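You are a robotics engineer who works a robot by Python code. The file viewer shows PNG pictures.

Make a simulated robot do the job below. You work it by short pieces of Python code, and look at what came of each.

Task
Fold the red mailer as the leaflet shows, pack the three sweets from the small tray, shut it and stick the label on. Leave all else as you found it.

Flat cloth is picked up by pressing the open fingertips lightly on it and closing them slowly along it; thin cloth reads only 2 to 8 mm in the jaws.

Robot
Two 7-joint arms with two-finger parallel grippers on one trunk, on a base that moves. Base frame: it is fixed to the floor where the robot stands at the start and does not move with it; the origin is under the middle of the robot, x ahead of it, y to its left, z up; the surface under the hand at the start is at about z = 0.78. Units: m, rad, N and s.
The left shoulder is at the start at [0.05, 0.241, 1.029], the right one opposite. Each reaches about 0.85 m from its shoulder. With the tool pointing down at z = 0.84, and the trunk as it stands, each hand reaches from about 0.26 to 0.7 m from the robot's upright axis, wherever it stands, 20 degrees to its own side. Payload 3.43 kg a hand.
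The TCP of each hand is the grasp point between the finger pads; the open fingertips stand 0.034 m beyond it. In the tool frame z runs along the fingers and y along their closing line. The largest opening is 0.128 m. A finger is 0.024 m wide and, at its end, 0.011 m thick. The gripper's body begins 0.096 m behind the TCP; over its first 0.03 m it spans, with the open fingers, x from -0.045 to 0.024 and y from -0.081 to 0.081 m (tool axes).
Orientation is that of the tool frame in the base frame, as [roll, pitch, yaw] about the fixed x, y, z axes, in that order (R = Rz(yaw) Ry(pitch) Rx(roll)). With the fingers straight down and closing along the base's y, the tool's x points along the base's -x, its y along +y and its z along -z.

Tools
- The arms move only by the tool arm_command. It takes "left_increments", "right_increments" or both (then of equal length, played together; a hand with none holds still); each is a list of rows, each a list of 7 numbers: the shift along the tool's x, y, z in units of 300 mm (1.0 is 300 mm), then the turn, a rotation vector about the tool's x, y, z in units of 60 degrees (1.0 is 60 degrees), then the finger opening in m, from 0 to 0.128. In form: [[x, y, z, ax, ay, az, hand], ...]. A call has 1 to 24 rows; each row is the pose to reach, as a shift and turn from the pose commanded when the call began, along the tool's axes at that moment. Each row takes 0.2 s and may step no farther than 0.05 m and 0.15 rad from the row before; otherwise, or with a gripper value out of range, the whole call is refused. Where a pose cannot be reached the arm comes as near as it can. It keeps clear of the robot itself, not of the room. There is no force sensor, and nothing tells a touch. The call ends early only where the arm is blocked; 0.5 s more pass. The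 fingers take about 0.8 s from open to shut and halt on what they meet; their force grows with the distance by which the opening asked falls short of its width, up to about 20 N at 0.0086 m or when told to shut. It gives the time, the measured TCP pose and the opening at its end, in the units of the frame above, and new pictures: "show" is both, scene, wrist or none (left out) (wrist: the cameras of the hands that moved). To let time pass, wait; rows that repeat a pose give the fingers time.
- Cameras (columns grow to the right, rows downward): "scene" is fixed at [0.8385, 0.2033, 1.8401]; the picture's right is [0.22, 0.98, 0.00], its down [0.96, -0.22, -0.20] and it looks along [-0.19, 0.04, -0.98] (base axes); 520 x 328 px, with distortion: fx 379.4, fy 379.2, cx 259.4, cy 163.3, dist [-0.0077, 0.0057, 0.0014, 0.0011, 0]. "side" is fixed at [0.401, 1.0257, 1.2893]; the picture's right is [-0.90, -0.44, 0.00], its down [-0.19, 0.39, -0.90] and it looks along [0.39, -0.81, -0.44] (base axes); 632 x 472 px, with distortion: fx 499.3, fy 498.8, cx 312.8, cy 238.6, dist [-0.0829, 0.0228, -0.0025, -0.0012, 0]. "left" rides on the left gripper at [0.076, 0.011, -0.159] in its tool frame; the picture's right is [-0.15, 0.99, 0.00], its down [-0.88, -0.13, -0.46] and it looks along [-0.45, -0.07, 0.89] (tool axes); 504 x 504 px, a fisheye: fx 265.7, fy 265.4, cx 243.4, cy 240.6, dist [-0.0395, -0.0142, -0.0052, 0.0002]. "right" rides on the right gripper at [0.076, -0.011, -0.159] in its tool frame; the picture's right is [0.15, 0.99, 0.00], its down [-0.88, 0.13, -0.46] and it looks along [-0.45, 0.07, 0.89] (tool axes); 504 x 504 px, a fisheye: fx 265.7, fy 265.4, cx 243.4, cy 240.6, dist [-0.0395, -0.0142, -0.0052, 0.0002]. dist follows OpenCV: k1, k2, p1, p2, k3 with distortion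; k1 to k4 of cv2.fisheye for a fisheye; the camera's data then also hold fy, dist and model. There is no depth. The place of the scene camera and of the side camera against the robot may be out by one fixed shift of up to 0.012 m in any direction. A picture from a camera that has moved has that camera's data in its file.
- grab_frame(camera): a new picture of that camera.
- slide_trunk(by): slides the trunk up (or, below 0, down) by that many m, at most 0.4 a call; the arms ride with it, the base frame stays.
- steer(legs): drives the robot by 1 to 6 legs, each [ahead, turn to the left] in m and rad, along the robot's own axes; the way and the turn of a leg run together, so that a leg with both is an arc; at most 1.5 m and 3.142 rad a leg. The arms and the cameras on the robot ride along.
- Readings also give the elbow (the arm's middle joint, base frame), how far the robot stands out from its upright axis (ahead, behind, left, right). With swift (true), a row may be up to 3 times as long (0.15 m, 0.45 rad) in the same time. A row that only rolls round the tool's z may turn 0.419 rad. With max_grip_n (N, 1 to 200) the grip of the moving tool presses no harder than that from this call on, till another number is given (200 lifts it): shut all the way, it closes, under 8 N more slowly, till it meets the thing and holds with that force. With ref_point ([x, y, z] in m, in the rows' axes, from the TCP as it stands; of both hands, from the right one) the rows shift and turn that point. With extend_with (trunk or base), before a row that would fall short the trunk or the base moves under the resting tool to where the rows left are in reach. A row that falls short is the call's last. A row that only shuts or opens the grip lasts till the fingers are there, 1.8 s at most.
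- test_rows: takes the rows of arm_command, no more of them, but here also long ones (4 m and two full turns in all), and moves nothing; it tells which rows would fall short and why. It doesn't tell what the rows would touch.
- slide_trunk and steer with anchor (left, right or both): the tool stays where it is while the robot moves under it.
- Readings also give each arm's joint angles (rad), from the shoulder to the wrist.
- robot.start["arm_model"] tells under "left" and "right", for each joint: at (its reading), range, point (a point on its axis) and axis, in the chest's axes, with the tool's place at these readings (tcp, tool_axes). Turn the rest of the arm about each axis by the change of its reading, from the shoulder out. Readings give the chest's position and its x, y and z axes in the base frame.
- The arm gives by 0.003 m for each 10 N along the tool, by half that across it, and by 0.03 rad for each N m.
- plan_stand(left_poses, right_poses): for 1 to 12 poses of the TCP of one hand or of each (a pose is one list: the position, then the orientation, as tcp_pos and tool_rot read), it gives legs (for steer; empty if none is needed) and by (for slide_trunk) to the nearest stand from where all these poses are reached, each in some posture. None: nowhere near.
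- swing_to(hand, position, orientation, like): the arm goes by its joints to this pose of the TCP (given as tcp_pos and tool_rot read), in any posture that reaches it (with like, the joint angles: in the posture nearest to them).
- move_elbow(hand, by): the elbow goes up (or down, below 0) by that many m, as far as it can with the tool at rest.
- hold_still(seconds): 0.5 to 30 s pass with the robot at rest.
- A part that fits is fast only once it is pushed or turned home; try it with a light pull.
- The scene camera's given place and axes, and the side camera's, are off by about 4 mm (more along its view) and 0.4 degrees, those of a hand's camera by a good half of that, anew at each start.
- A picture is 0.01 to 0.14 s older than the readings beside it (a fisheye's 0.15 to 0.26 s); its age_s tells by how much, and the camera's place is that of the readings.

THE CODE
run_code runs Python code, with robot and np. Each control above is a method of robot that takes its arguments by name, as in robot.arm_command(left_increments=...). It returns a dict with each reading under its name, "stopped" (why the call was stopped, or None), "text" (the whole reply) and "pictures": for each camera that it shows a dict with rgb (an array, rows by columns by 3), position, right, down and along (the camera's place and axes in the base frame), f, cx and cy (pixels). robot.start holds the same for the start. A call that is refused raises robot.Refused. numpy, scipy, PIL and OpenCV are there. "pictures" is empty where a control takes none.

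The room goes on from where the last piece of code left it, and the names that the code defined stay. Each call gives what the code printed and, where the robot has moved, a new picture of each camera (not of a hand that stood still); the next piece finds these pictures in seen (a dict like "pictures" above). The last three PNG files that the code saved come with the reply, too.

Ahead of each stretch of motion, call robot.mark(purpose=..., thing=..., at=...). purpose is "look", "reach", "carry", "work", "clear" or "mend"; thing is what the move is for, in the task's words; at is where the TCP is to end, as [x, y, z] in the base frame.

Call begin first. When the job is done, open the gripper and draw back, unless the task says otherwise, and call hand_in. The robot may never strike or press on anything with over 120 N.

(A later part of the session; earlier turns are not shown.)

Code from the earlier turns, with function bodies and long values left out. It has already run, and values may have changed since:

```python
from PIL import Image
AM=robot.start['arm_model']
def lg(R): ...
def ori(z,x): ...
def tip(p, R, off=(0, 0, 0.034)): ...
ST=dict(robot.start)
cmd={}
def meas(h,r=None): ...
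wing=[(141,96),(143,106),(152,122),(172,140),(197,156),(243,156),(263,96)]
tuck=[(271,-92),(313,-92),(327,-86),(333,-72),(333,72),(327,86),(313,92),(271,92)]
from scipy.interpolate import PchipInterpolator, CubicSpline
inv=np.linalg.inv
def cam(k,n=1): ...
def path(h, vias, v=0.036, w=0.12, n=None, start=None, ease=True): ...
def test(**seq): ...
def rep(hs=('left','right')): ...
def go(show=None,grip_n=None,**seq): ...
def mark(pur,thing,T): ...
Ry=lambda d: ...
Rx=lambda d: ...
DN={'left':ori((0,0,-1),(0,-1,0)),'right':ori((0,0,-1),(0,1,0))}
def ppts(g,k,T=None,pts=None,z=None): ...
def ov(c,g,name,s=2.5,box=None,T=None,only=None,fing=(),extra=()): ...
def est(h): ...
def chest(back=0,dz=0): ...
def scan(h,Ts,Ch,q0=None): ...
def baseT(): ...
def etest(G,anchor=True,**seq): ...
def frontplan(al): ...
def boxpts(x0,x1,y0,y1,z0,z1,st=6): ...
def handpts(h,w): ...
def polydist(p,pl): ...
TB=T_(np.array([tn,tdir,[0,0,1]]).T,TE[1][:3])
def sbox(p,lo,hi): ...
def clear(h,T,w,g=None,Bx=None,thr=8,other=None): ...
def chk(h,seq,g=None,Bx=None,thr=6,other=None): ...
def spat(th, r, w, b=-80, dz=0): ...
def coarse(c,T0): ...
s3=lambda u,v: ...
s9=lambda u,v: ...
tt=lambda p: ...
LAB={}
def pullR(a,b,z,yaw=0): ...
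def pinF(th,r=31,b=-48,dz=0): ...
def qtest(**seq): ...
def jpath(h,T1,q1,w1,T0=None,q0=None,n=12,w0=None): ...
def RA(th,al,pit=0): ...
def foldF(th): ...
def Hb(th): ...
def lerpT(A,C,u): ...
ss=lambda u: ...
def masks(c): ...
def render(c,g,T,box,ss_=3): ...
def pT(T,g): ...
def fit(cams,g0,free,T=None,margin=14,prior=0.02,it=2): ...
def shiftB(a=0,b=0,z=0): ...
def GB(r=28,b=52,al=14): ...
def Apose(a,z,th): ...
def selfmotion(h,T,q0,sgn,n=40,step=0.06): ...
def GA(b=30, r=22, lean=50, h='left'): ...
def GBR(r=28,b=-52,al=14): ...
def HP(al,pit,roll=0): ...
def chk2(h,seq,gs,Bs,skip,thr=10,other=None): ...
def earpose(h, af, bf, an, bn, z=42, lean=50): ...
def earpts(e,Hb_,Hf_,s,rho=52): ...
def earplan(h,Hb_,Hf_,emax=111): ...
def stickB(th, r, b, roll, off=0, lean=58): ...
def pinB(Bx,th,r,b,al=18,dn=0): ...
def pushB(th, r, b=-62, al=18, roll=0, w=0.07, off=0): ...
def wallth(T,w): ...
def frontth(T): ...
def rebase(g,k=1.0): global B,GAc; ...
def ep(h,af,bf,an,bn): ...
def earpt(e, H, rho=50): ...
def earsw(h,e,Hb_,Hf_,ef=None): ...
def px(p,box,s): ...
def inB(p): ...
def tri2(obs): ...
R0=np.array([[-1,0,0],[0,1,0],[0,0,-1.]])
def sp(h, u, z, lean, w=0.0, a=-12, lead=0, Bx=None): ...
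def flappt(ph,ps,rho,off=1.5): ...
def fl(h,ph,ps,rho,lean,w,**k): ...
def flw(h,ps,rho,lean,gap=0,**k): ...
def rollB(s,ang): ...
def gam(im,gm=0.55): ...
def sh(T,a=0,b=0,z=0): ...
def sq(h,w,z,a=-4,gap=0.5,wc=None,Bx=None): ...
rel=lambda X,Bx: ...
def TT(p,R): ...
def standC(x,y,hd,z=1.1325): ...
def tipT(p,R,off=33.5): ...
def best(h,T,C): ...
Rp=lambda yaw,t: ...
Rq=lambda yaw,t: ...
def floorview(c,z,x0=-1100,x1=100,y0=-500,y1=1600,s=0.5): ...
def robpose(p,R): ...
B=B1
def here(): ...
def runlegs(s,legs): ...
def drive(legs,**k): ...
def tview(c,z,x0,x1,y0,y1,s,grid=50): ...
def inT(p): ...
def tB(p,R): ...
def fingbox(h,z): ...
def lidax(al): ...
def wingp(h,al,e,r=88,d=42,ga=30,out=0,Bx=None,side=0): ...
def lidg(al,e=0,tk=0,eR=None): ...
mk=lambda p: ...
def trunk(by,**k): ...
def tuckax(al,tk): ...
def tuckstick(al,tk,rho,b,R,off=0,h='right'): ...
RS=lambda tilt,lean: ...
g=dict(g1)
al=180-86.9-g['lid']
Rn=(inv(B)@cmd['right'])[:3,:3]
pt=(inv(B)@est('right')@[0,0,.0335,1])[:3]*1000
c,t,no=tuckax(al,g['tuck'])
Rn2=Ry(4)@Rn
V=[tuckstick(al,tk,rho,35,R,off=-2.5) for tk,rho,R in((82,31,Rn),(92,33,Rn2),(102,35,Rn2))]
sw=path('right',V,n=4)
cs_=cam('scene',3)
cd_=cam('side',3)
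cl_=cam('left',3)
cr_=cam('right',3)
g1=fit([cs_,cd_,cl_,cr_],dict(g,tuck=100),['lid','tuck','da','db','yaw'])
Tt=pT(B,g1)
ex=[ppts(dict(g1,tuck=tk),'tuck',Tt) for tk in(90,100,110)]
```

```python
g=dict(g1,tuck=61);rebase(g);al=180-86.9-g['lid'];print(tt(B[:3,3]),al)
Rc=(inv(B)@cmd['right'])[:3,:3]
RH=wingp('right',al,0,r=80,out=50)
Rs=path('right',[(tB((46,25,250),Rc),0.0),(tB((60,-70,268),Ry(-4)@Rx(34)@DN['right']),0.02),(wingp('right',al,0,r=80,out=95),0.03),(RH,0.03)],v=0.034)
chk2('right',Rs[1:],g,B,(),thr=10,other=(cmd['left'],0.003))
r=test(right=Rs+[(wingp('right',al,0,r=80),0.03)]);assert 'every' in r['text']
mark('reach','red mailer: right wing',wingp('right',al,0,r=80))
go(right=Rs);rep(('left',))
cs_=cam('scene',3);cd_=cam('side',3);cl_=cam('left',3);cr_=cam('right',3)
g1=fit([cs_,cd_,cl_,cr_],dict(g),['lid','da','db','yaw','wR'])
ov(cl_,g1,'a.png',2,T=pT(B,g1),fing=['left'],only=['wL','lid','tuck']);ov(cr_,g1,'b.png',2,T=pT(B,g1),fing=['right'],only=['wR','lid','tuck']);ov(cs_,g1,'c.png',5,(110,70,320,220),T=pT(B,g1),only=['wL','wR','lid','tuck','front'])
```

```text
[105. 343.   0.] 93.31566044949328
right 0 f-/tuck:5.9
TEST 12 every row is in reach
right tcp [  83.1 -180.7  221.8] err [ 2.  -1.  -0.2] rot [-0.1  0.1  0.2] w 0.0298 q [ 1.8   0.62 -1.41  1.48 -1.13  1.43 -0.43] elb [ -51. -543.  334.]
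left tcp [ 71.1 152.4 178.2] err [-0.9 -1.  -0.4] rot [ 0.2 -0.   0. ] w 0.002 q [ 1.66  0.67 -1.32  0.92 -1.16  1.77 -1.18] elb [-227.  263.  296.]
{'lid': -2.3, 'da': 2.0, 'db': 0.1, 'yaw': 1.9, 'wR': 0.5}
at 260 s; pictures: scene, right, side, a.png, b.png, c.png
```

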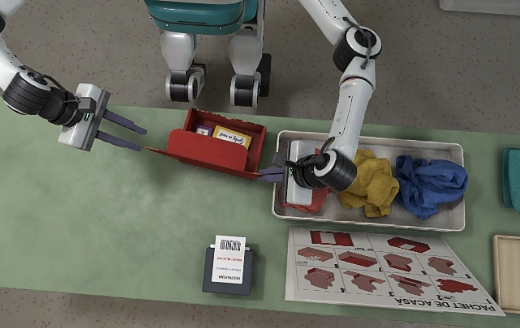

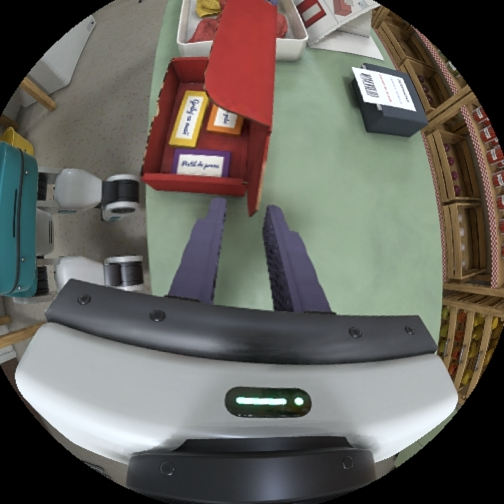

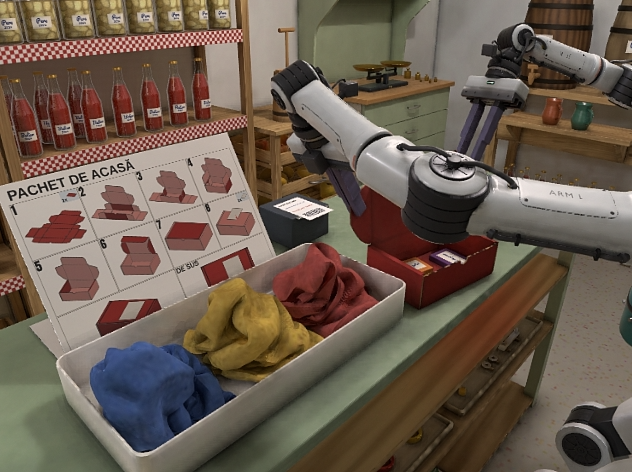

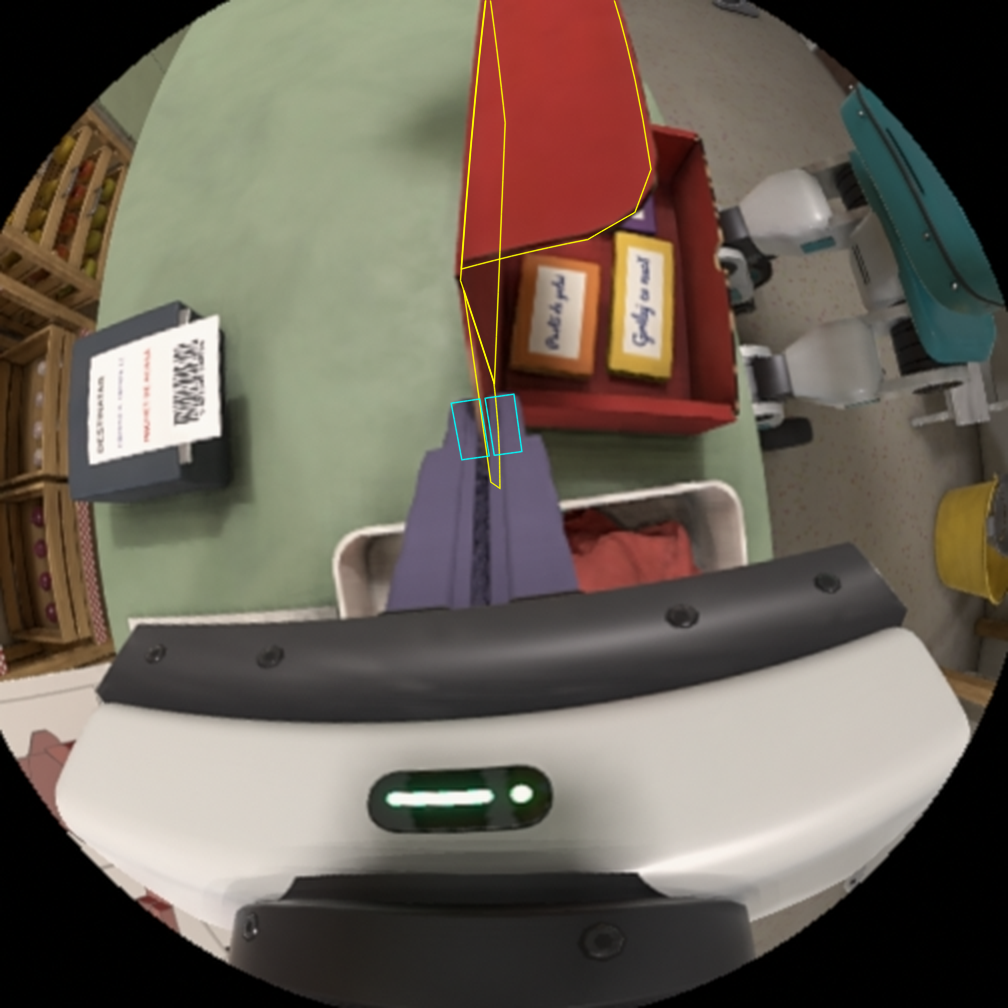

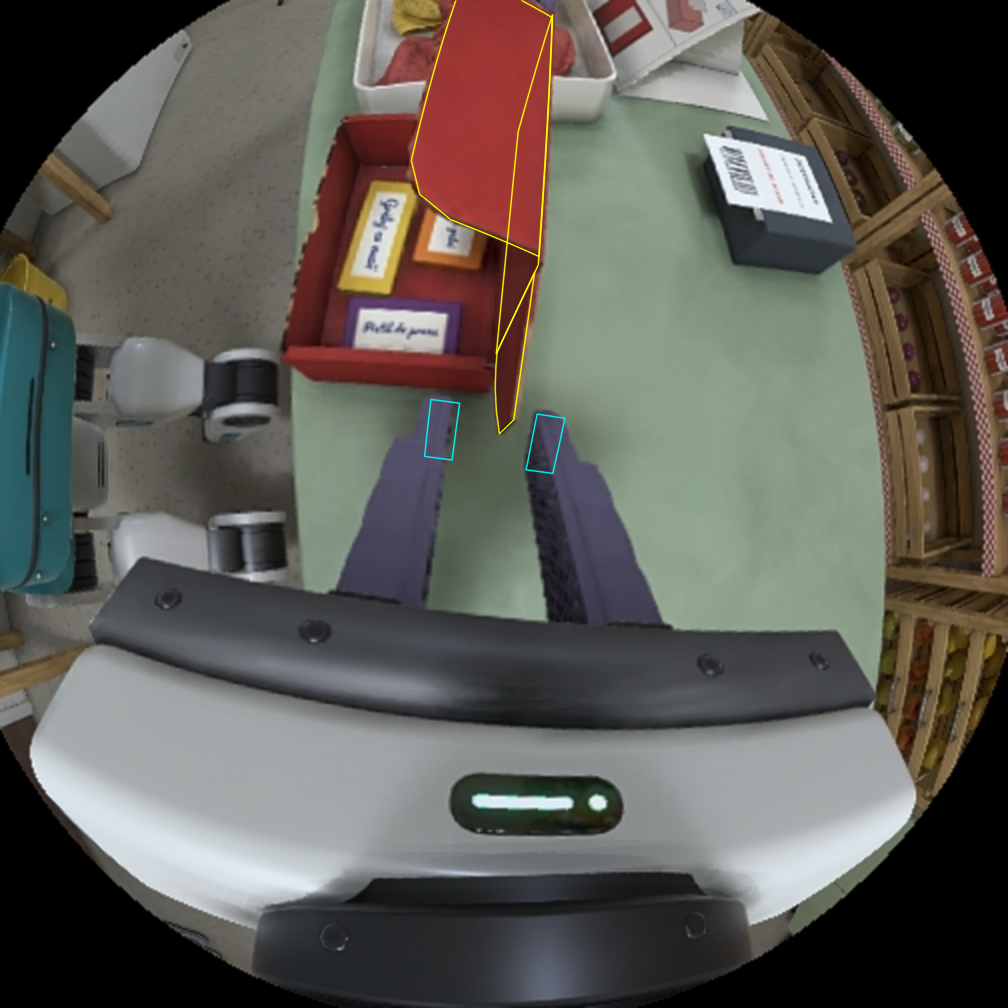

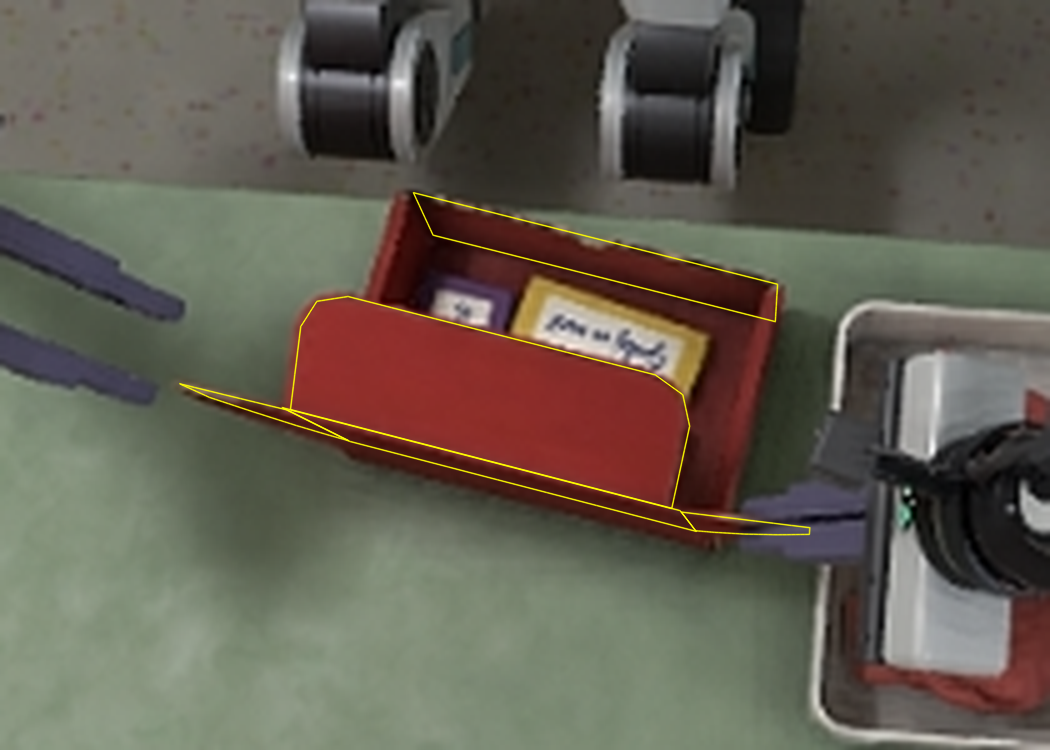

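```python
import inspect
Bold=B.copy()
g=dict(g1);rebase(g);al=180-86.9-g['lid'];print(al,g)
print(tt(B[:3,3]), np.degrees(np.arctan2((inv(TB)@B)[1,0],(inv(TB)@B)[0,0])))
cs_,cd_,cl_,cr_=cam('scene'),cam('side'),cam('left'),cam('right')
ov(cd_,g,'a.png',s=2)
ov(cr_,g,'b.png',s=2,fing=('right',))
ov(cl_,g,'c.png',s=2,fing=('left',))
```

```text
95.36291233223845 {'front': 88.3, 'back': 86.9, 'lid': -2.2629123322384577, 'feR': 90, 'beR': 90, 'da': 0.0, 'db': 0.0, 'yaw': 0.0, 'oR': 90, 'iR': 180, 'tilt': 0, 'feL': 90, 'beL': 90, 'oL': 90, 'iL': 180, 'tuck': 61, 'wL': 9, 'wR': 0.465776097592772}
[107. 343.   0.] -10.147634255875426
at 260 s; pictures: a.png, b.png, c.png
```

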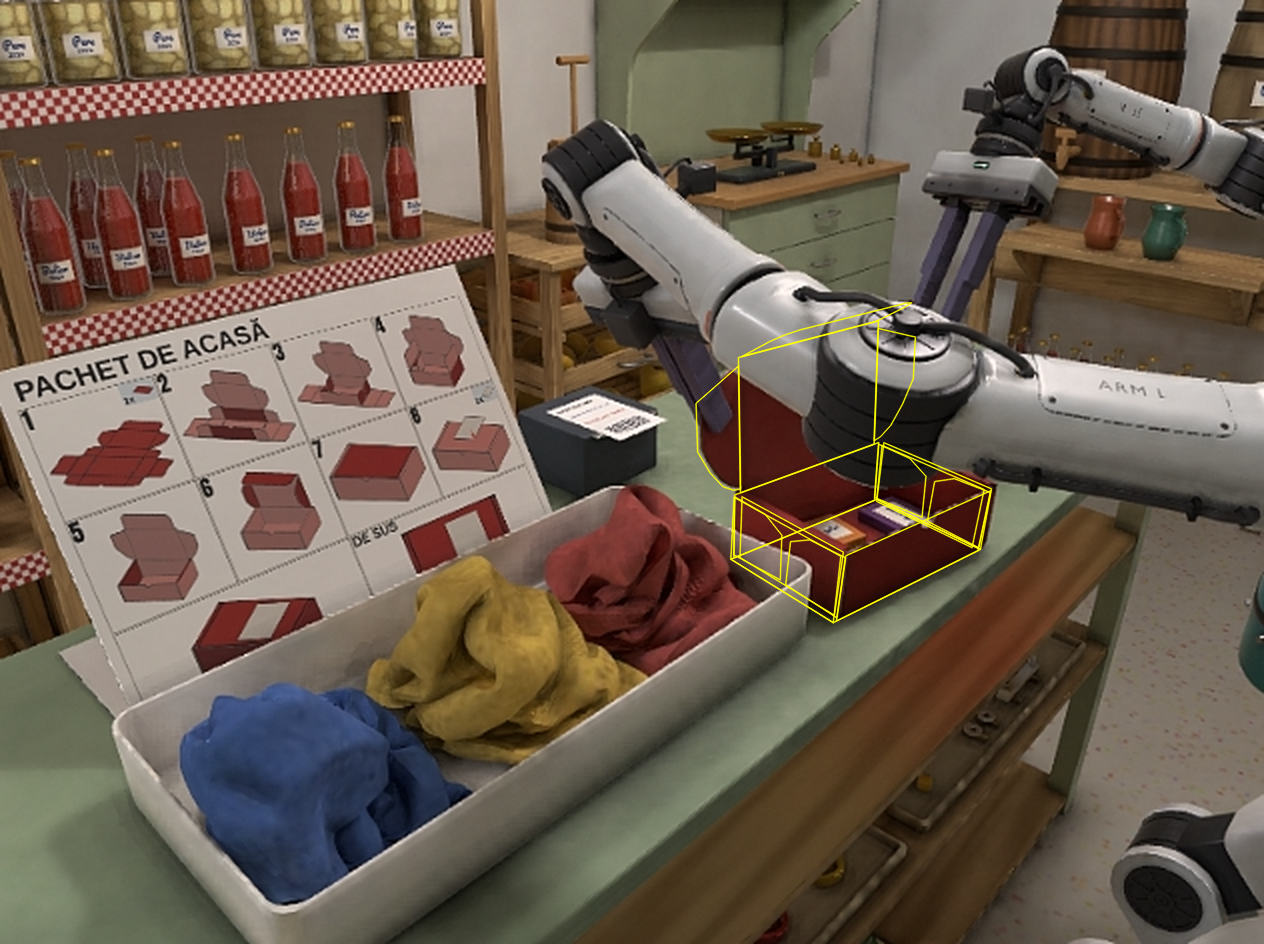

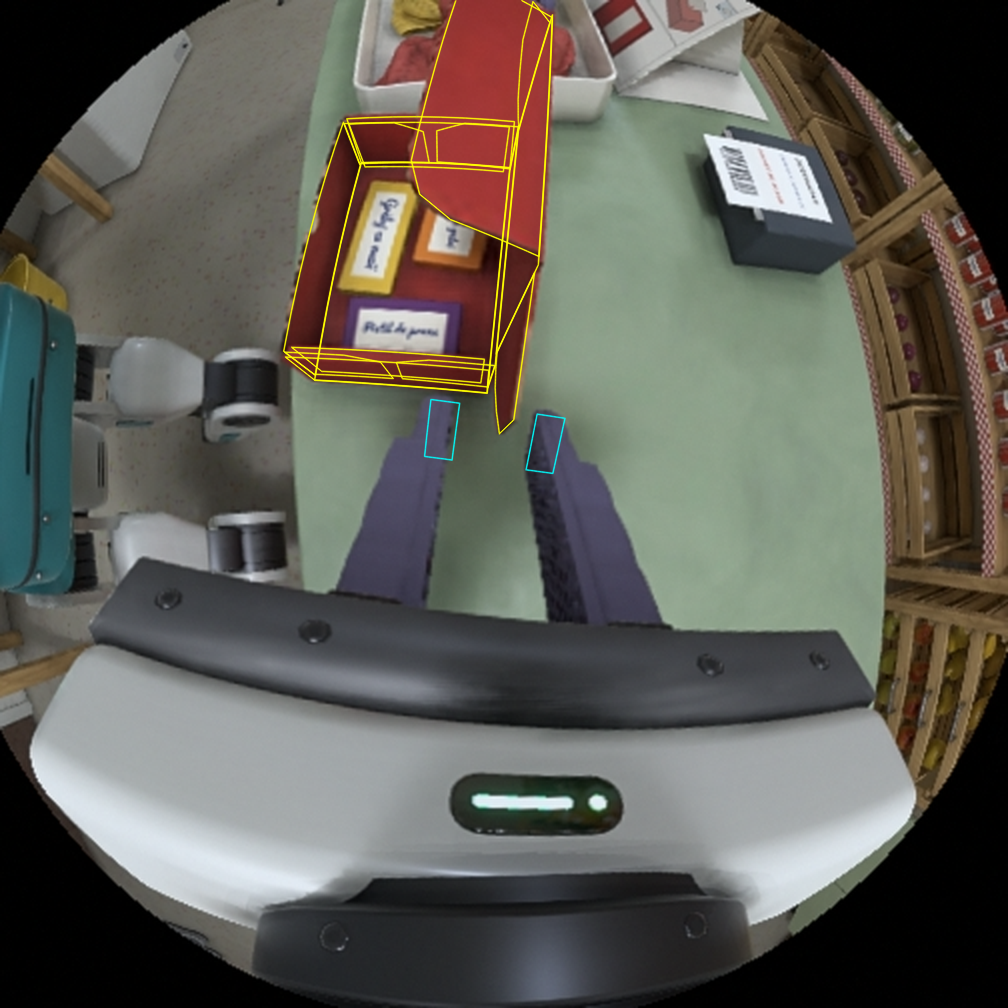

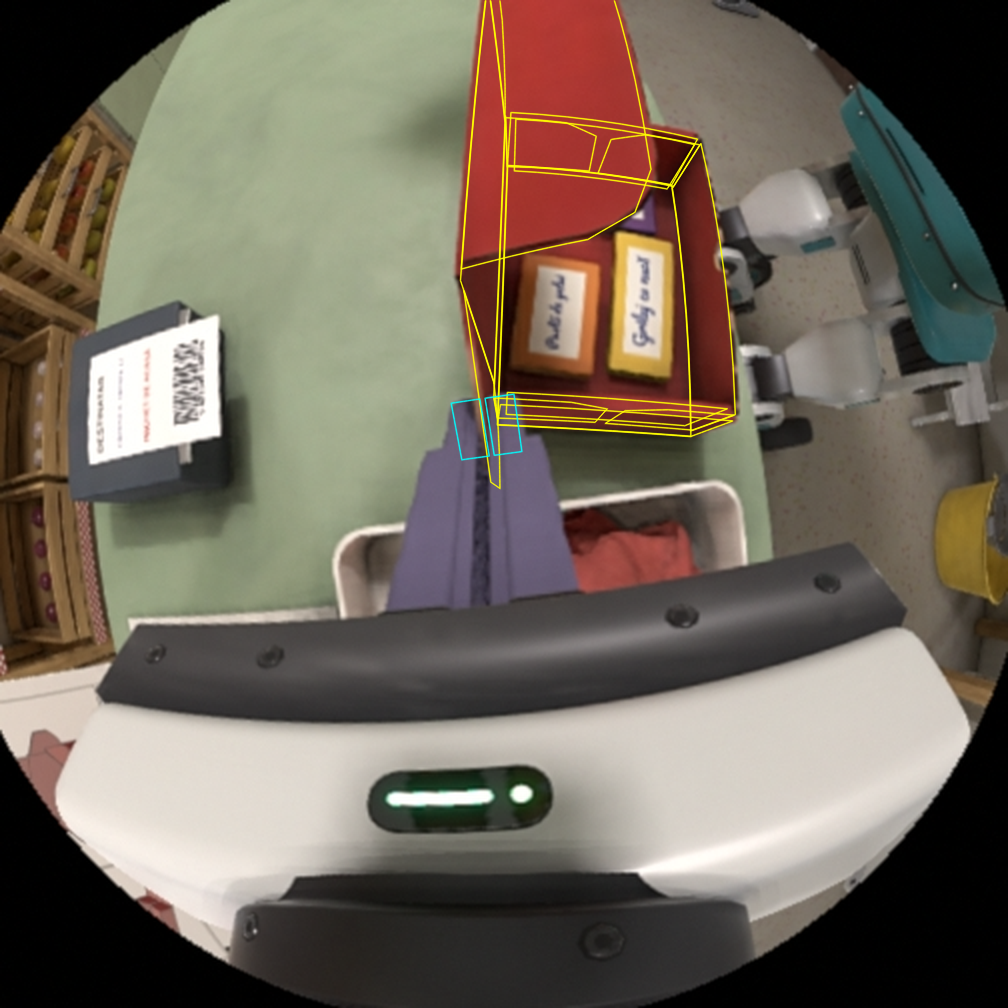

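```python
def rel(A,C):
    X=inv(A)@C;return np.round(X[:3,3]*1000,1),np.round(np.degrees(lg(X[:3,:3])),1)
for e in (7,9,10,12):
    print(e,rel(wingp('left',al,e,r=80),cmd['left']),rel(wingp('left',al,e,r=80),meas('left')))
RW=wingp('right',al,0.5,r=80)
print(rel(cmd['right'],RW))
s=path('right',[(RW,0.03)])
chk('right',s,dict(g),thr=8,other=(cmd['left'],0))
test(right=s)
print(ST['left_gripper_width'],ST['right_gripper_width'])
```

```text
7 (array([2.6, 0.5, 2.2]), array([ 1.9,  0.9, -2.1])) (array([3.2, 1.5, 3. ]), array([ 2. ,  0.7, -2.2]))
9 (array([ 2.6, -1.4,  2.2]), array([ 0.9,  0.9, -0.4])) (array([ 3.2, -0.4,  3. ]), array([ 1. ,  0.8, -0.4]))
10 (array([ 2.7, -2.4,  2.2]), array([0.4, 0.9, 0.5])) (array([ 3.2, -1.3,  3. ]), array([0.5, 0.8, 0.4]))
12 (array([ 2.8, -4.3,  2.3]), array([-0.6,  0.9,  2.2])) (array([ 3.2, -3.2,  3.1]), array([-0.5,  0.8,  2.2]))
(array([ 2.7, 10.6, 51.2]), array([ 2.5, -0.2, -0.2]))
0 f+/wR:7.8
TEST 2 every row is in reach
0.002 0.0298
at 260 s; pictures: scene, side
```

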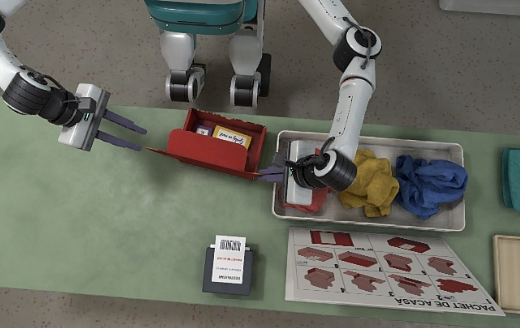

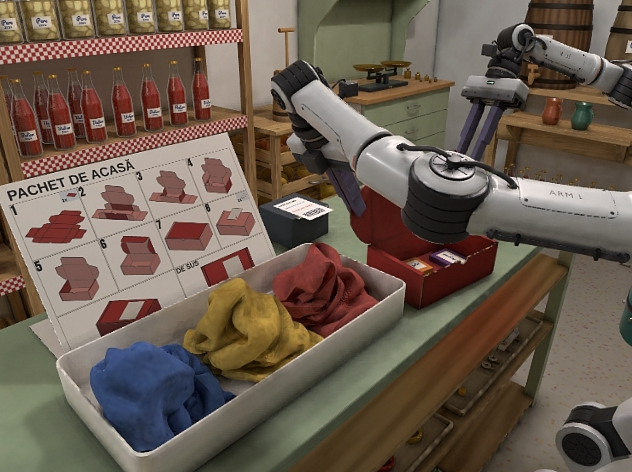

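```python
def fingpolys(T,w):
    out=[]
    for sg in(1,-1):
        P=np.array([(xx,sg*(w/2+yy),.034,1) for xx,yy in((-.012,0),(.012,0),(.012,.011),(-.012,.011))])@T.T;out.append(P[:,:3])
    return out
cr_=cam('right',3);cs_=cam('scene',3)
ov(cr_,g,'a.png',s=5,box=(180,100,320,260),only=('wR','lid'),extra=fingpolys(RW,0.03))
Image.fromarray(cr_['rgb']).crop((180,100,320,260)).resize((700,800),Image.LANCZOS).save('b.png')
ov(cs_,g,'c.png',s=5,box=(90,90,300,200),fing=('right','left'),extra=fingpolys(RW,0.03))
```

```text
at 260 s; pictures: a.png, b.png, c.png
```

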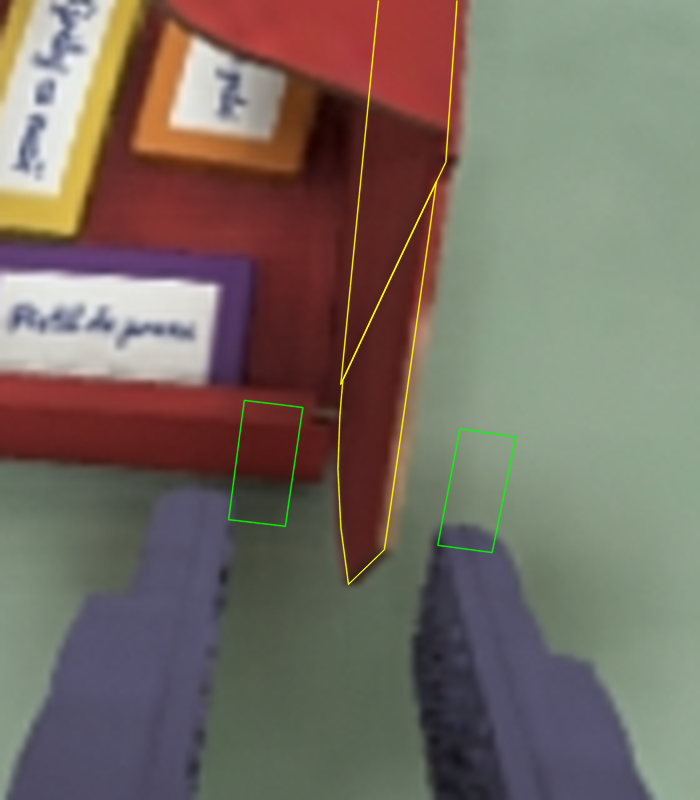

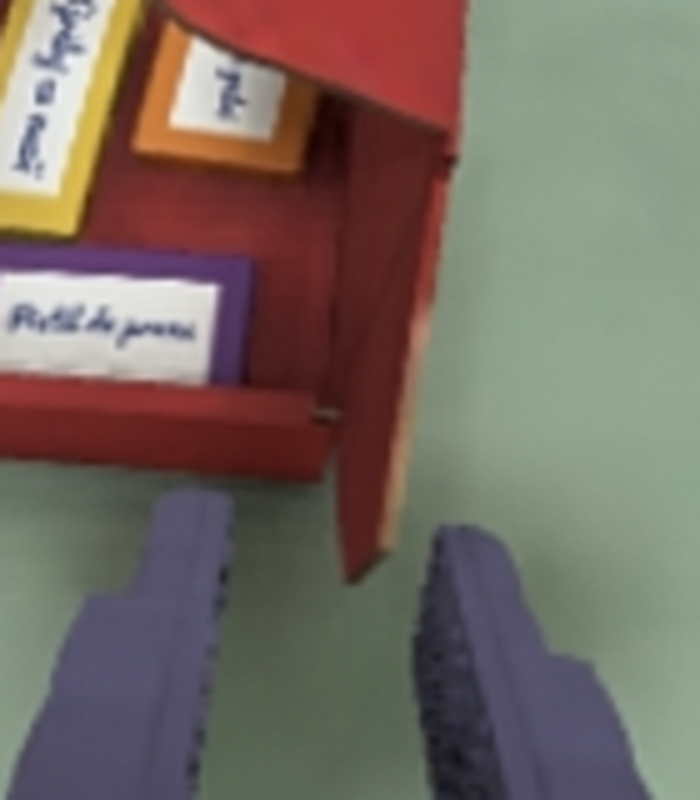

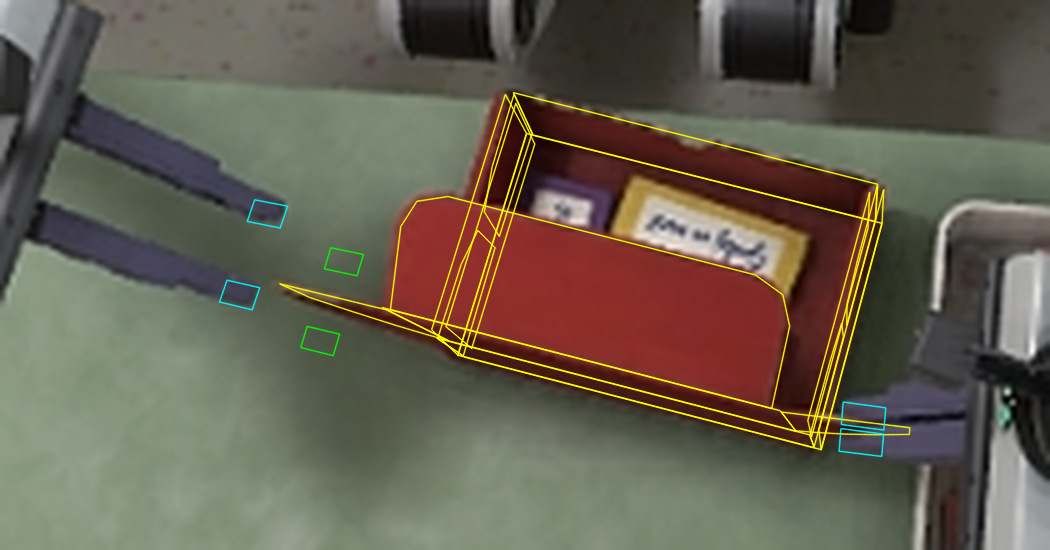

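```python
cd_=cam('side',3);cl_=cam('left',3)
def duo(c,g,box,s,name,only=None,gm=0.7,**k):
    c2=dict(c);c2['rgb']=(255*(c['rgb']/255.)**gm).astype(np.uint8)
    ov(c2,g,'t1.png',s=s,box=box,only=only,**k);A=Image.open('t1.png').copy();ov(c2,None,'t1.png',s=s,box=box);C=Image.open('t1.png').copy()
    import os;os.remove('t1.png')
    if A.width>A.height*1.2:
        im=Image.new('RGB',(A.width,A.height*2));im.paste(A,(0,0));im.paste(C,(0,A.height))
    else:
        im=Image.new('RGB',(A.width*2,A.height));im.paste(A,(0,0));im.paste(C,(A.width,0))
    im.save(name)
duo(cr_,g,(130,150,290,215),7,'a.png',only=('oR','iR','front','back'))
duo(cl_,g,(240,40,370,120),7,'b.png',only=('oR','iR','front','back'))
duo(cs_,g,(170,100,230,170),9,'c.png',only=('oR','iR','front','back'))
```

```text
at 260 s; pictures: a.png, b.png, c.png
```

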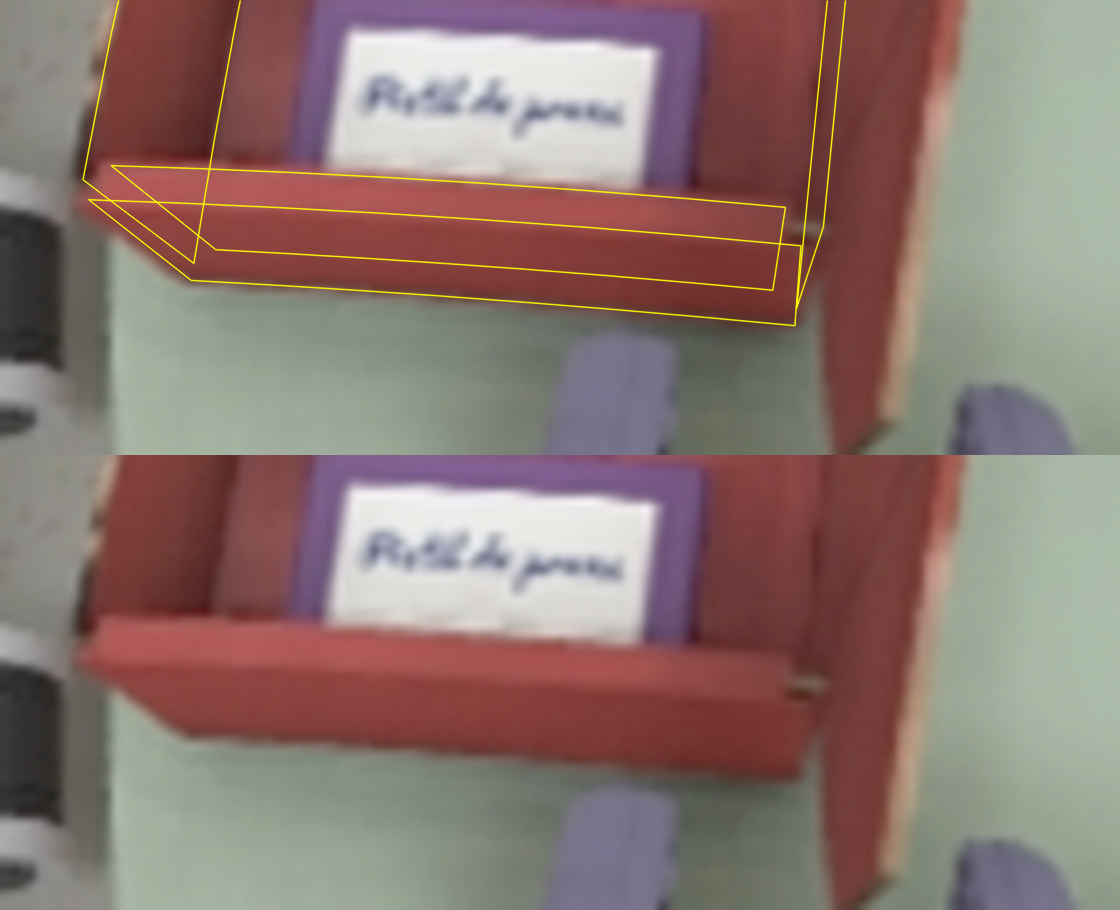

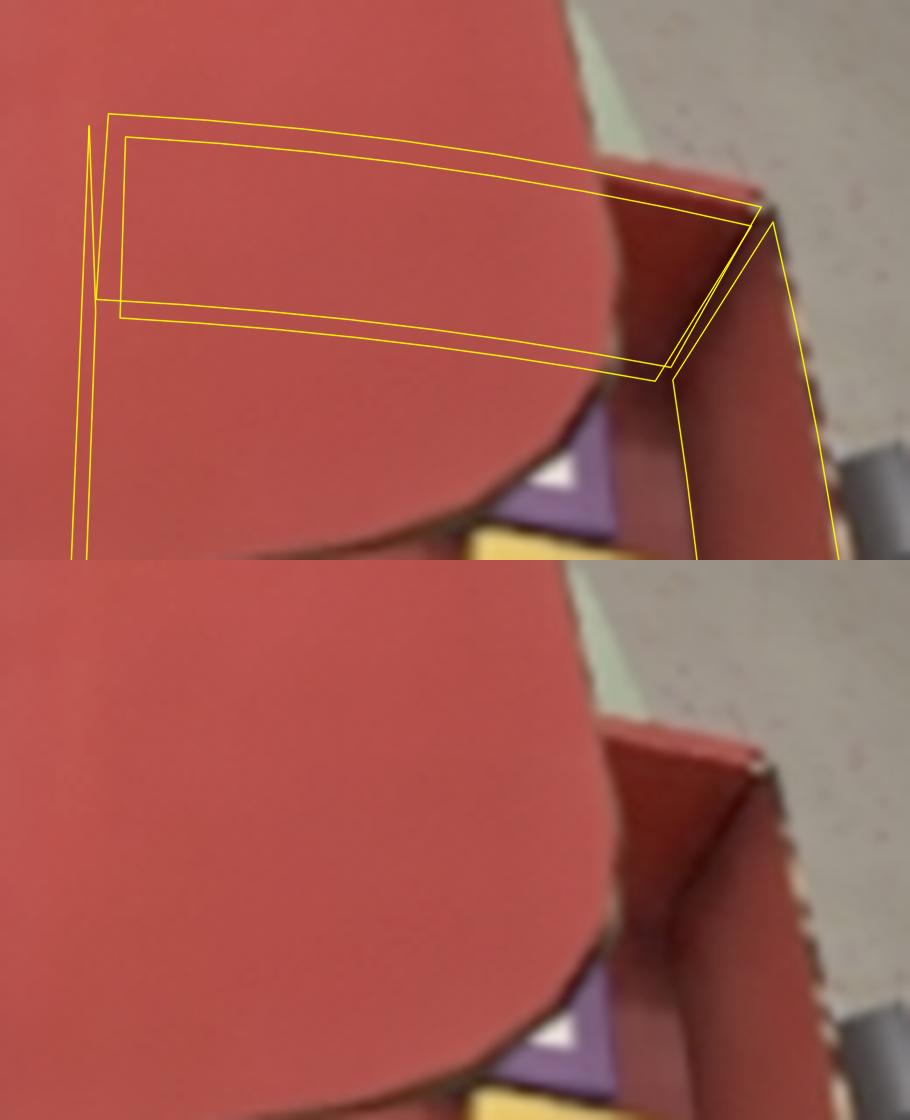

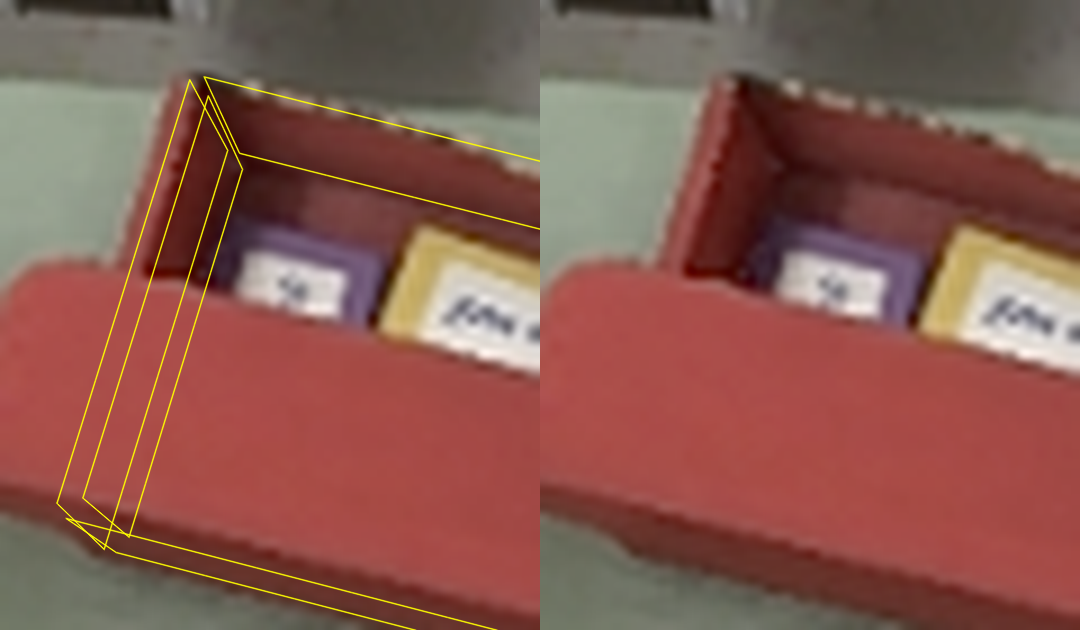

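```python
RW=wingp('right',al+0.5,0,r=80)
mid=wingp('right',al+0.5,0,r=80,out=30)
mark('reach','right wing of the mailer lid',RW)
s=path('right',[(mid,0.03),(RW,0.026)],v=0.025)
s=s+[(RW,0.0)]
go(right=s)
cr_=cam('right',2);cl_=cam('left',2);cs_=cam('scene',2)
ov(cr_,g,'a.png',s=2,fing=('right',))
ov(cs_,g,'c.png',s=4,box=(90,60,330,220),fing=('right','left'))
```

```text
right tcp [  84.6 -156.7  177.2] err [ 1.2 -1.9 -1.2] rot [ 0.  -0.3  0. ] w 0.0023 q [ 1.71  0.55 -1.44  1.4  -1.15  1.38 -0.49] elb [ -59. -518.  310.]
at 262 s; pictures: scene, right, side, a.png, c.png
```

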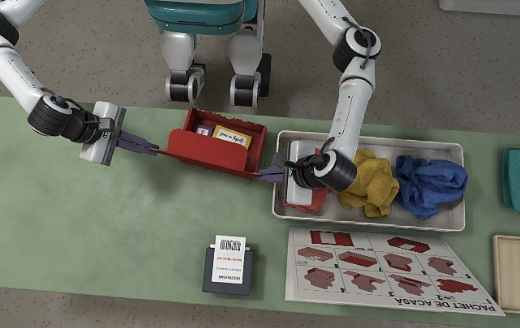

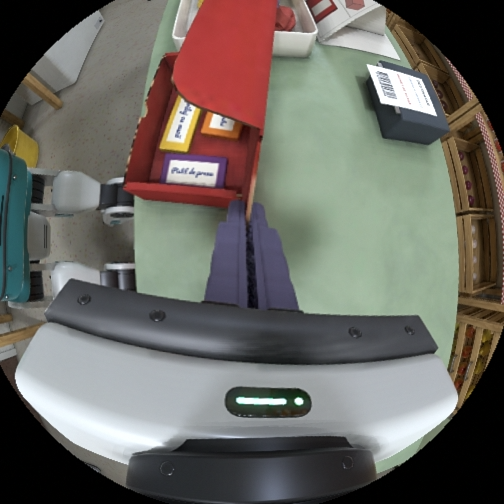

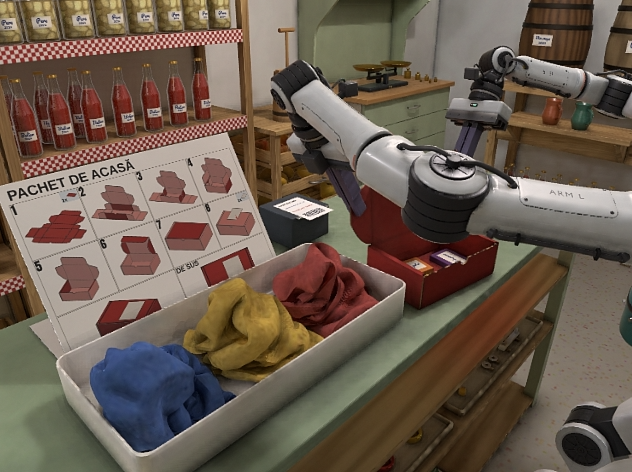

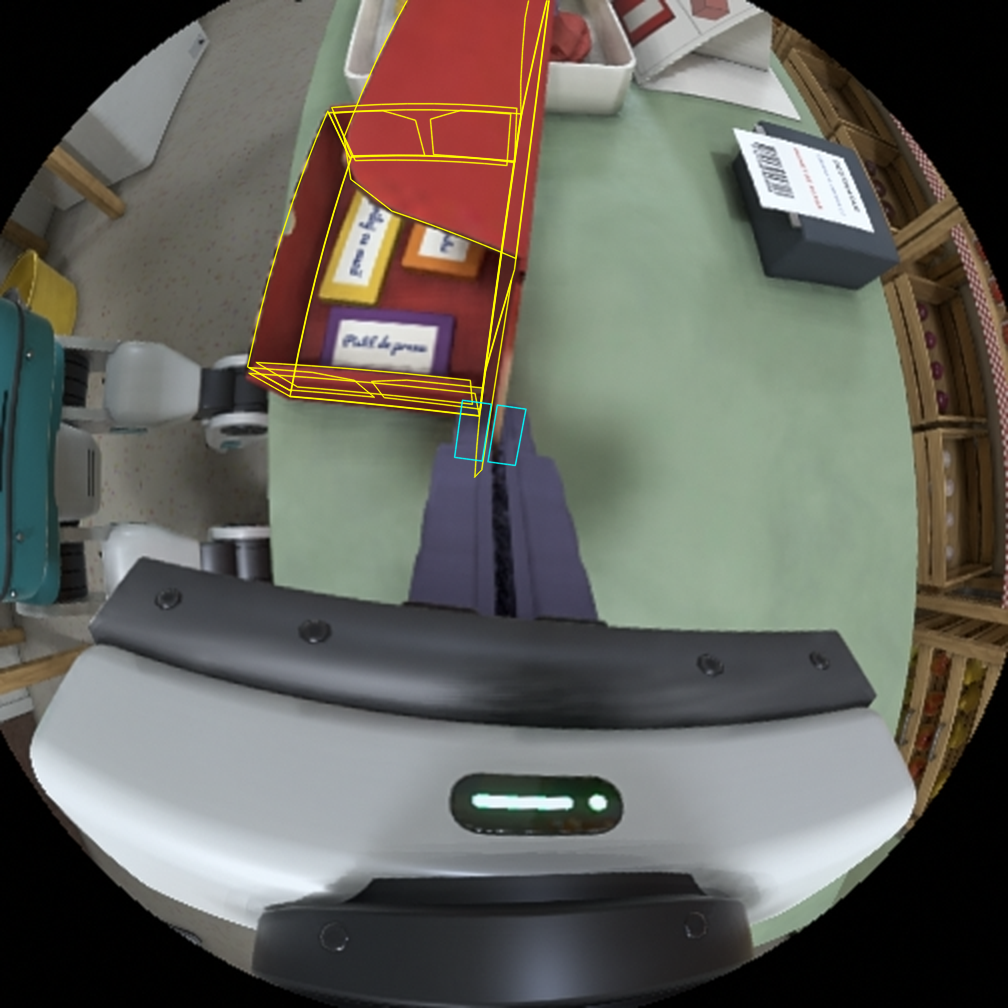

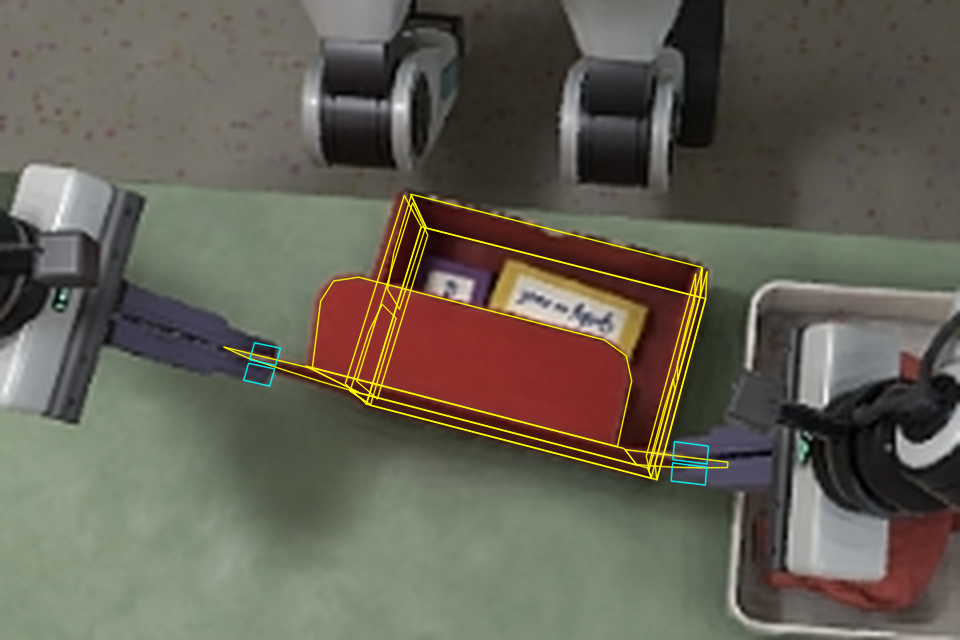

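```python
print(wing, tuck)
XW={'left':inv(wingp('left',al,9,r=80))@cmd['left'],'right':inv(wingp('right',al+0.5,0,r=80))@cmd['right']}
B2=TT((205,215,0),np.eye(3));print(np.round(inv(TB)@B,3))
def wseq(keys,Bend=B2,n=30,lift=1.0):
    K=np.array(keys,float);d=np.r_[0,np.cumsum(np.maximum.reduce([np.abs(np.diff(K[:,0]))/6,np.abs(np.diff(K[:,2]))/7,np.abs(np.diff(K[:,3]))/0.12]))]
    f=PchipInterpolator(d,K);u=np.arange(1,n+1)/n;u=u-0.25*np.sin(2*np.pi*u)/(2*np.pi);P=f(u*d[-1])
    out={'left':[],'right':[]};gs=[];Bs=[]
    for a_,eL,eR,uu in P:
        Bx=sh(lerpT(B,Bend,uu),z=lift*np.sin(np.pi*uu)**0.5 if 0<uu<1 else 0)
        out['left'].append((wingp('left',a_,eL,r=80,Bx=Bx)@XW['left'],0.0));out['right'].append((wingp('right',a_,eR,r=80,Bx=Bx)@XW['right'],0.0))
        gs.append(lidg(a_,eL,61,eR));Bs.append(Bx)
    return out,gs,Bs,P
keys=[(al,9,0,0),(al,27,23,0),(93,47,46,0),(90,69,69,.1),(84,88,88,.3),(70,92,92,.7),(55,92,92,.95),(48,92,92,1),(43,92,92,1)]
S,gs,Bs,P=wseq(keys,n=34)
test(**S)
chk2('left',S['left'],gs,Bs,('wL',),thr=6,other=S['right']);chk2('right',S['right'],gs,Bs,('wR',),thr=6)
Ch=chest()
for h in S:
    o=scan(h,[T for T,w in S[h]],Ch)
    for i in range(0,34,3): print(h,np.round(P[i],1),np.round(o[i][0],2),round(o[i][1],4),tt((Ch@np.r_[o[i][2][3],1])[:3]))
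print(AM['left']['range'])
```

```text
[(141, 96), (143, 106), (152, 122), (172, 140), (197, 156), (243, 156), (263, 96)] [(271, -92), (313, -92), (327, -86), (333, -72), (333, 72), (327, 86), (313, 92), (271, 92)]
[[ 0.984  0.176  0.     0.107]
 [-0.176  0.984  0.     0.343]
 [ 0.     0.     1.     0.   ]
 [ 0.     0.     0.     1.   ]]
TEST 34 every row is in reach
left 22 body/hand:22.3
left 23 body/hand:19.8
left 24 body/hand:18.8
left 25 body/hand:18.8
left 26 body/hand:18.8
left 27 body/hand:18.8
left 28 body/hand:18.8
left 29 body/hand:18.8
left 30 body/hand:18.8
left 31 body/hand:18.8
left 32 body/hand:18.8
left 33 body/hand:18.8
left [95.4 11.4  3.2  0. ] [ 1.73  0.7  -1.46  0.97 -1.07  1.7  -1.14] 0.0 [-69. 655. 311.]
left [95.4 18.9 13.   0. ] [ 1.74  0.79 -1.48  1.13 -1.07  1.6  -0.96] 0.0 [-86. 675. 312.]
left [95.4 27.8 23.9  0. ] [ 1.76  0.87 -1.5   1.3  -1.11  1.51 -0.75] 0.0 [-103.  693.  313.]
left [94.2 38.5 36.5  0. ] [ 1.79  0.96 -1.52  1.5  -1.19  1.4  -0.48] 0.0 [-125.  712.  314.]
left [92.5 51.4 50.8  0. ] [ 1.84  1.03 -1.55  1.72 -1.32  1.29 -0.13] 0.0 [-145.  726.  317.]
left [90.5 66.2 66.2  0.1] [ 1.89  1.03 -1.6   1.9  -1.51  1.25  0.33] 0.0 [-146.  725.  325.]
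left [86.4 83.8 83.8  0.2] [ 1.93  0.92 -1.65  2.05 -1.78  1.29  0.94] 0.0 [-123.  704.  340.]
left [79.5 90.3 90.3  0.4] [ 1.91  0.8  -1.69  2.12 -2.    1.34  1.31] 0.0 [-96. 678. 344.]
left [70.5 92.  92.   0.7] [ 1.85  0.67 -1.75  2.17 -2.28  1.41  1.6 ] 0.0 [-69. 647. 337.]
left [60.4 92.  92.   0.9] [ 1.84  0.53 -1.9   2.2  -2.55  1.48  1.87] 0.0 [-47. 611. 338.]
left [51.2 92.  92.   1. ] [ 2.05  0.25 -2.29  2.2  -2.65  1.48  2.34] 0.0 [-39. 530. 400.]
left [43. 92. 92.  1.] [ 2.02  0.08 -2.44  2.18 -2.76  1.62  2.56] 0.0 [-28. 482. 391.]
right [95.4 11.4  3.2  0. ] [ 1.73  0.56 -1.45  1.46 -1.17  1.35 -0.4 ] 0.0 [ -45. -161.  315.]
right [95.4 18.9 13.   0. ] [ 1.77  0.6  -1.48  1.59 -1.24  1.28 -0.14] 0.0 [ -52. -171.  324.]
right [95.4 27.8 23.9  0. ] [ 1.82  0.61 -1.53  1.7  -1.33  1.23  0.16] 0.0 [ -56. -173.  338.]
right [94.2 38.5 36.5  0. ] [ 1.9   0.58 -1.58  1.81 -1.45  1.22  0.53] 0.0 [ -58. -166.  356.]
right [92.5 51.4 50.8  0. ] [ 1.97  0.5  -1.64  1.89 -1.57  1.25  0.94] 0.0 [ -54. -145.  379.]
right [90.5 66.2 66.2  0.1] [ 2.02  0.4  -1.68  1.9  -1.65  1.33  1.28] 0.0 [ -49. -115.  397.]
right [86.4 83.8 83.8  0.2] [ 2.06  0.28 -1.74  1.87 -1.72  1.43  1.63] 0.0 [-44. -79. 410.]
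right [79.5 90.3 90.3  0.4] [ 2.06  0.3  -1.81  1.94 -1.87  1.44  1.78] 0.0 [-46. -85. 409.]
right [70.5 92.  92.   0.7] [ 2.05  0.38 -1.92  2.08 -2.12  1.41  1.89] 0.0 [ -49. -109.  401.]
right [60.4 92.  92.   0.9] [ 2.01  0.43 -2.05  2.2  -2.44  1.43  2.03] 0.0 [ -48. -126.  384.]
right [51.2 92.  92.   1. ] [ 2.05  0.35 -2.3   2.25 -2.7   1.46  2.3 ] 0.0 [ -44. -104.  395.]
right [43. 92. 92.  1.] [ 2.02  0.18 -2.47  2.24 -2.85  1.6   2.54] 0.0 [-31. -57. 390.]
[[-1.15192, 2.96706], [-0.40143, 2.56563], [-2.56563, 2.56563], [0.03491, 2.51327], [-2.86234, 2.86234], [-2.00713, 2.00713], [-3.00197, 3.00197]]
at 262 s; pictures: scene, side
```

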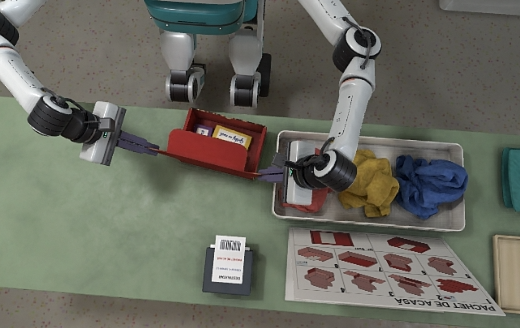

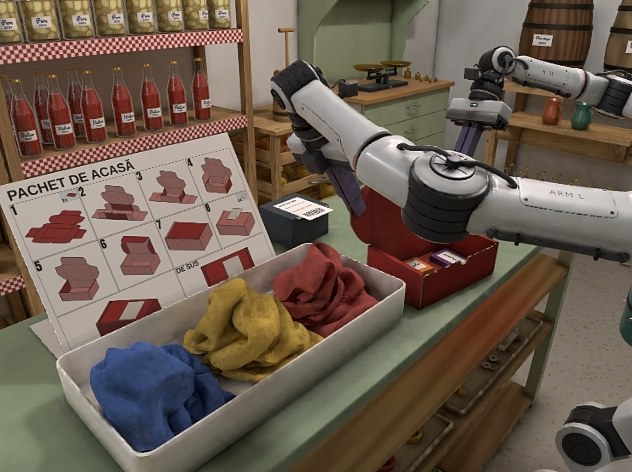

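```python
for x,y in((205,215),(190,215),(175,215),(160,215),(190,225),(175,225)):
    Bq=TT((x,y,0),np.eye(3));S_,_,_,_=wseq(keys,Bend=Bq,n=24);print(x,y,qtest(**S_)[:260])
print(inT(cd_['position']),inT(cs_['position']))
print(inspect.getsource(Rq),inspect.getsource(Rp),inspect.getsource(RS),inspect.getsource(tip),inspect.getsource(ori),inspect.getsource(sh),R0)
print([tt(p) for p in LAB])
```

```text
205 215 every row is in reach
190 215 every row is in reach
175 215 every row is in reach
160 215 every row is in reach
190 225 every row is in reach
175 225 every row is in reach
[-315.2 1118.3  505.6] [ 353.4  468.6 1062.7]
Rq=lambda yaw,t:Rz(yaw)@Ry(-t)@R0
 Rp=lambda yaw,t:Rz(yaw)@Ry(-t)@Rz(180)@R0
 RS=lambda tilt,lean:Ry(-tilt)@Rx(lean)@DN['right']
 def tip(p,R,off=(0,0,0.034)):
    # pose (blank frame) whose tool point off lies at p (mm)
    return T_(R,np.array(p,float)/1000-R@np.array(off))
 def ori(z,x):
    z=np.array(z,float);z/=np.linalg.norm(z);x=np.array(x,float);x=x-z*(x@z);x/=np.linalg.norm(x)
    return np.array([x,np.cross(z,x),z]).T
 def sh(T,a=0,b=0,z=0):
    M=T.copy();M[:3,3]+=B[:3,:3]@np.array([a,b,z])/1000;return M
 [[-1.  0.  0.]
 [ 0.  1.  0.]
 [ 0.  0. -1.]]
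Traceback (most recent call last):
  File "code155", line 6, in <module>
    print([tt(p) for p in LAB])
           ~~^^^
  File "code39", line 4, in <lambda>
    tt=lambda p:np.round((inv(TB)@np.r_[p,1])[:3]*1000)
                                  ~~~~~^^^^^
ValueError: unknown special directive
at 262 s; pictures: scene, side
```

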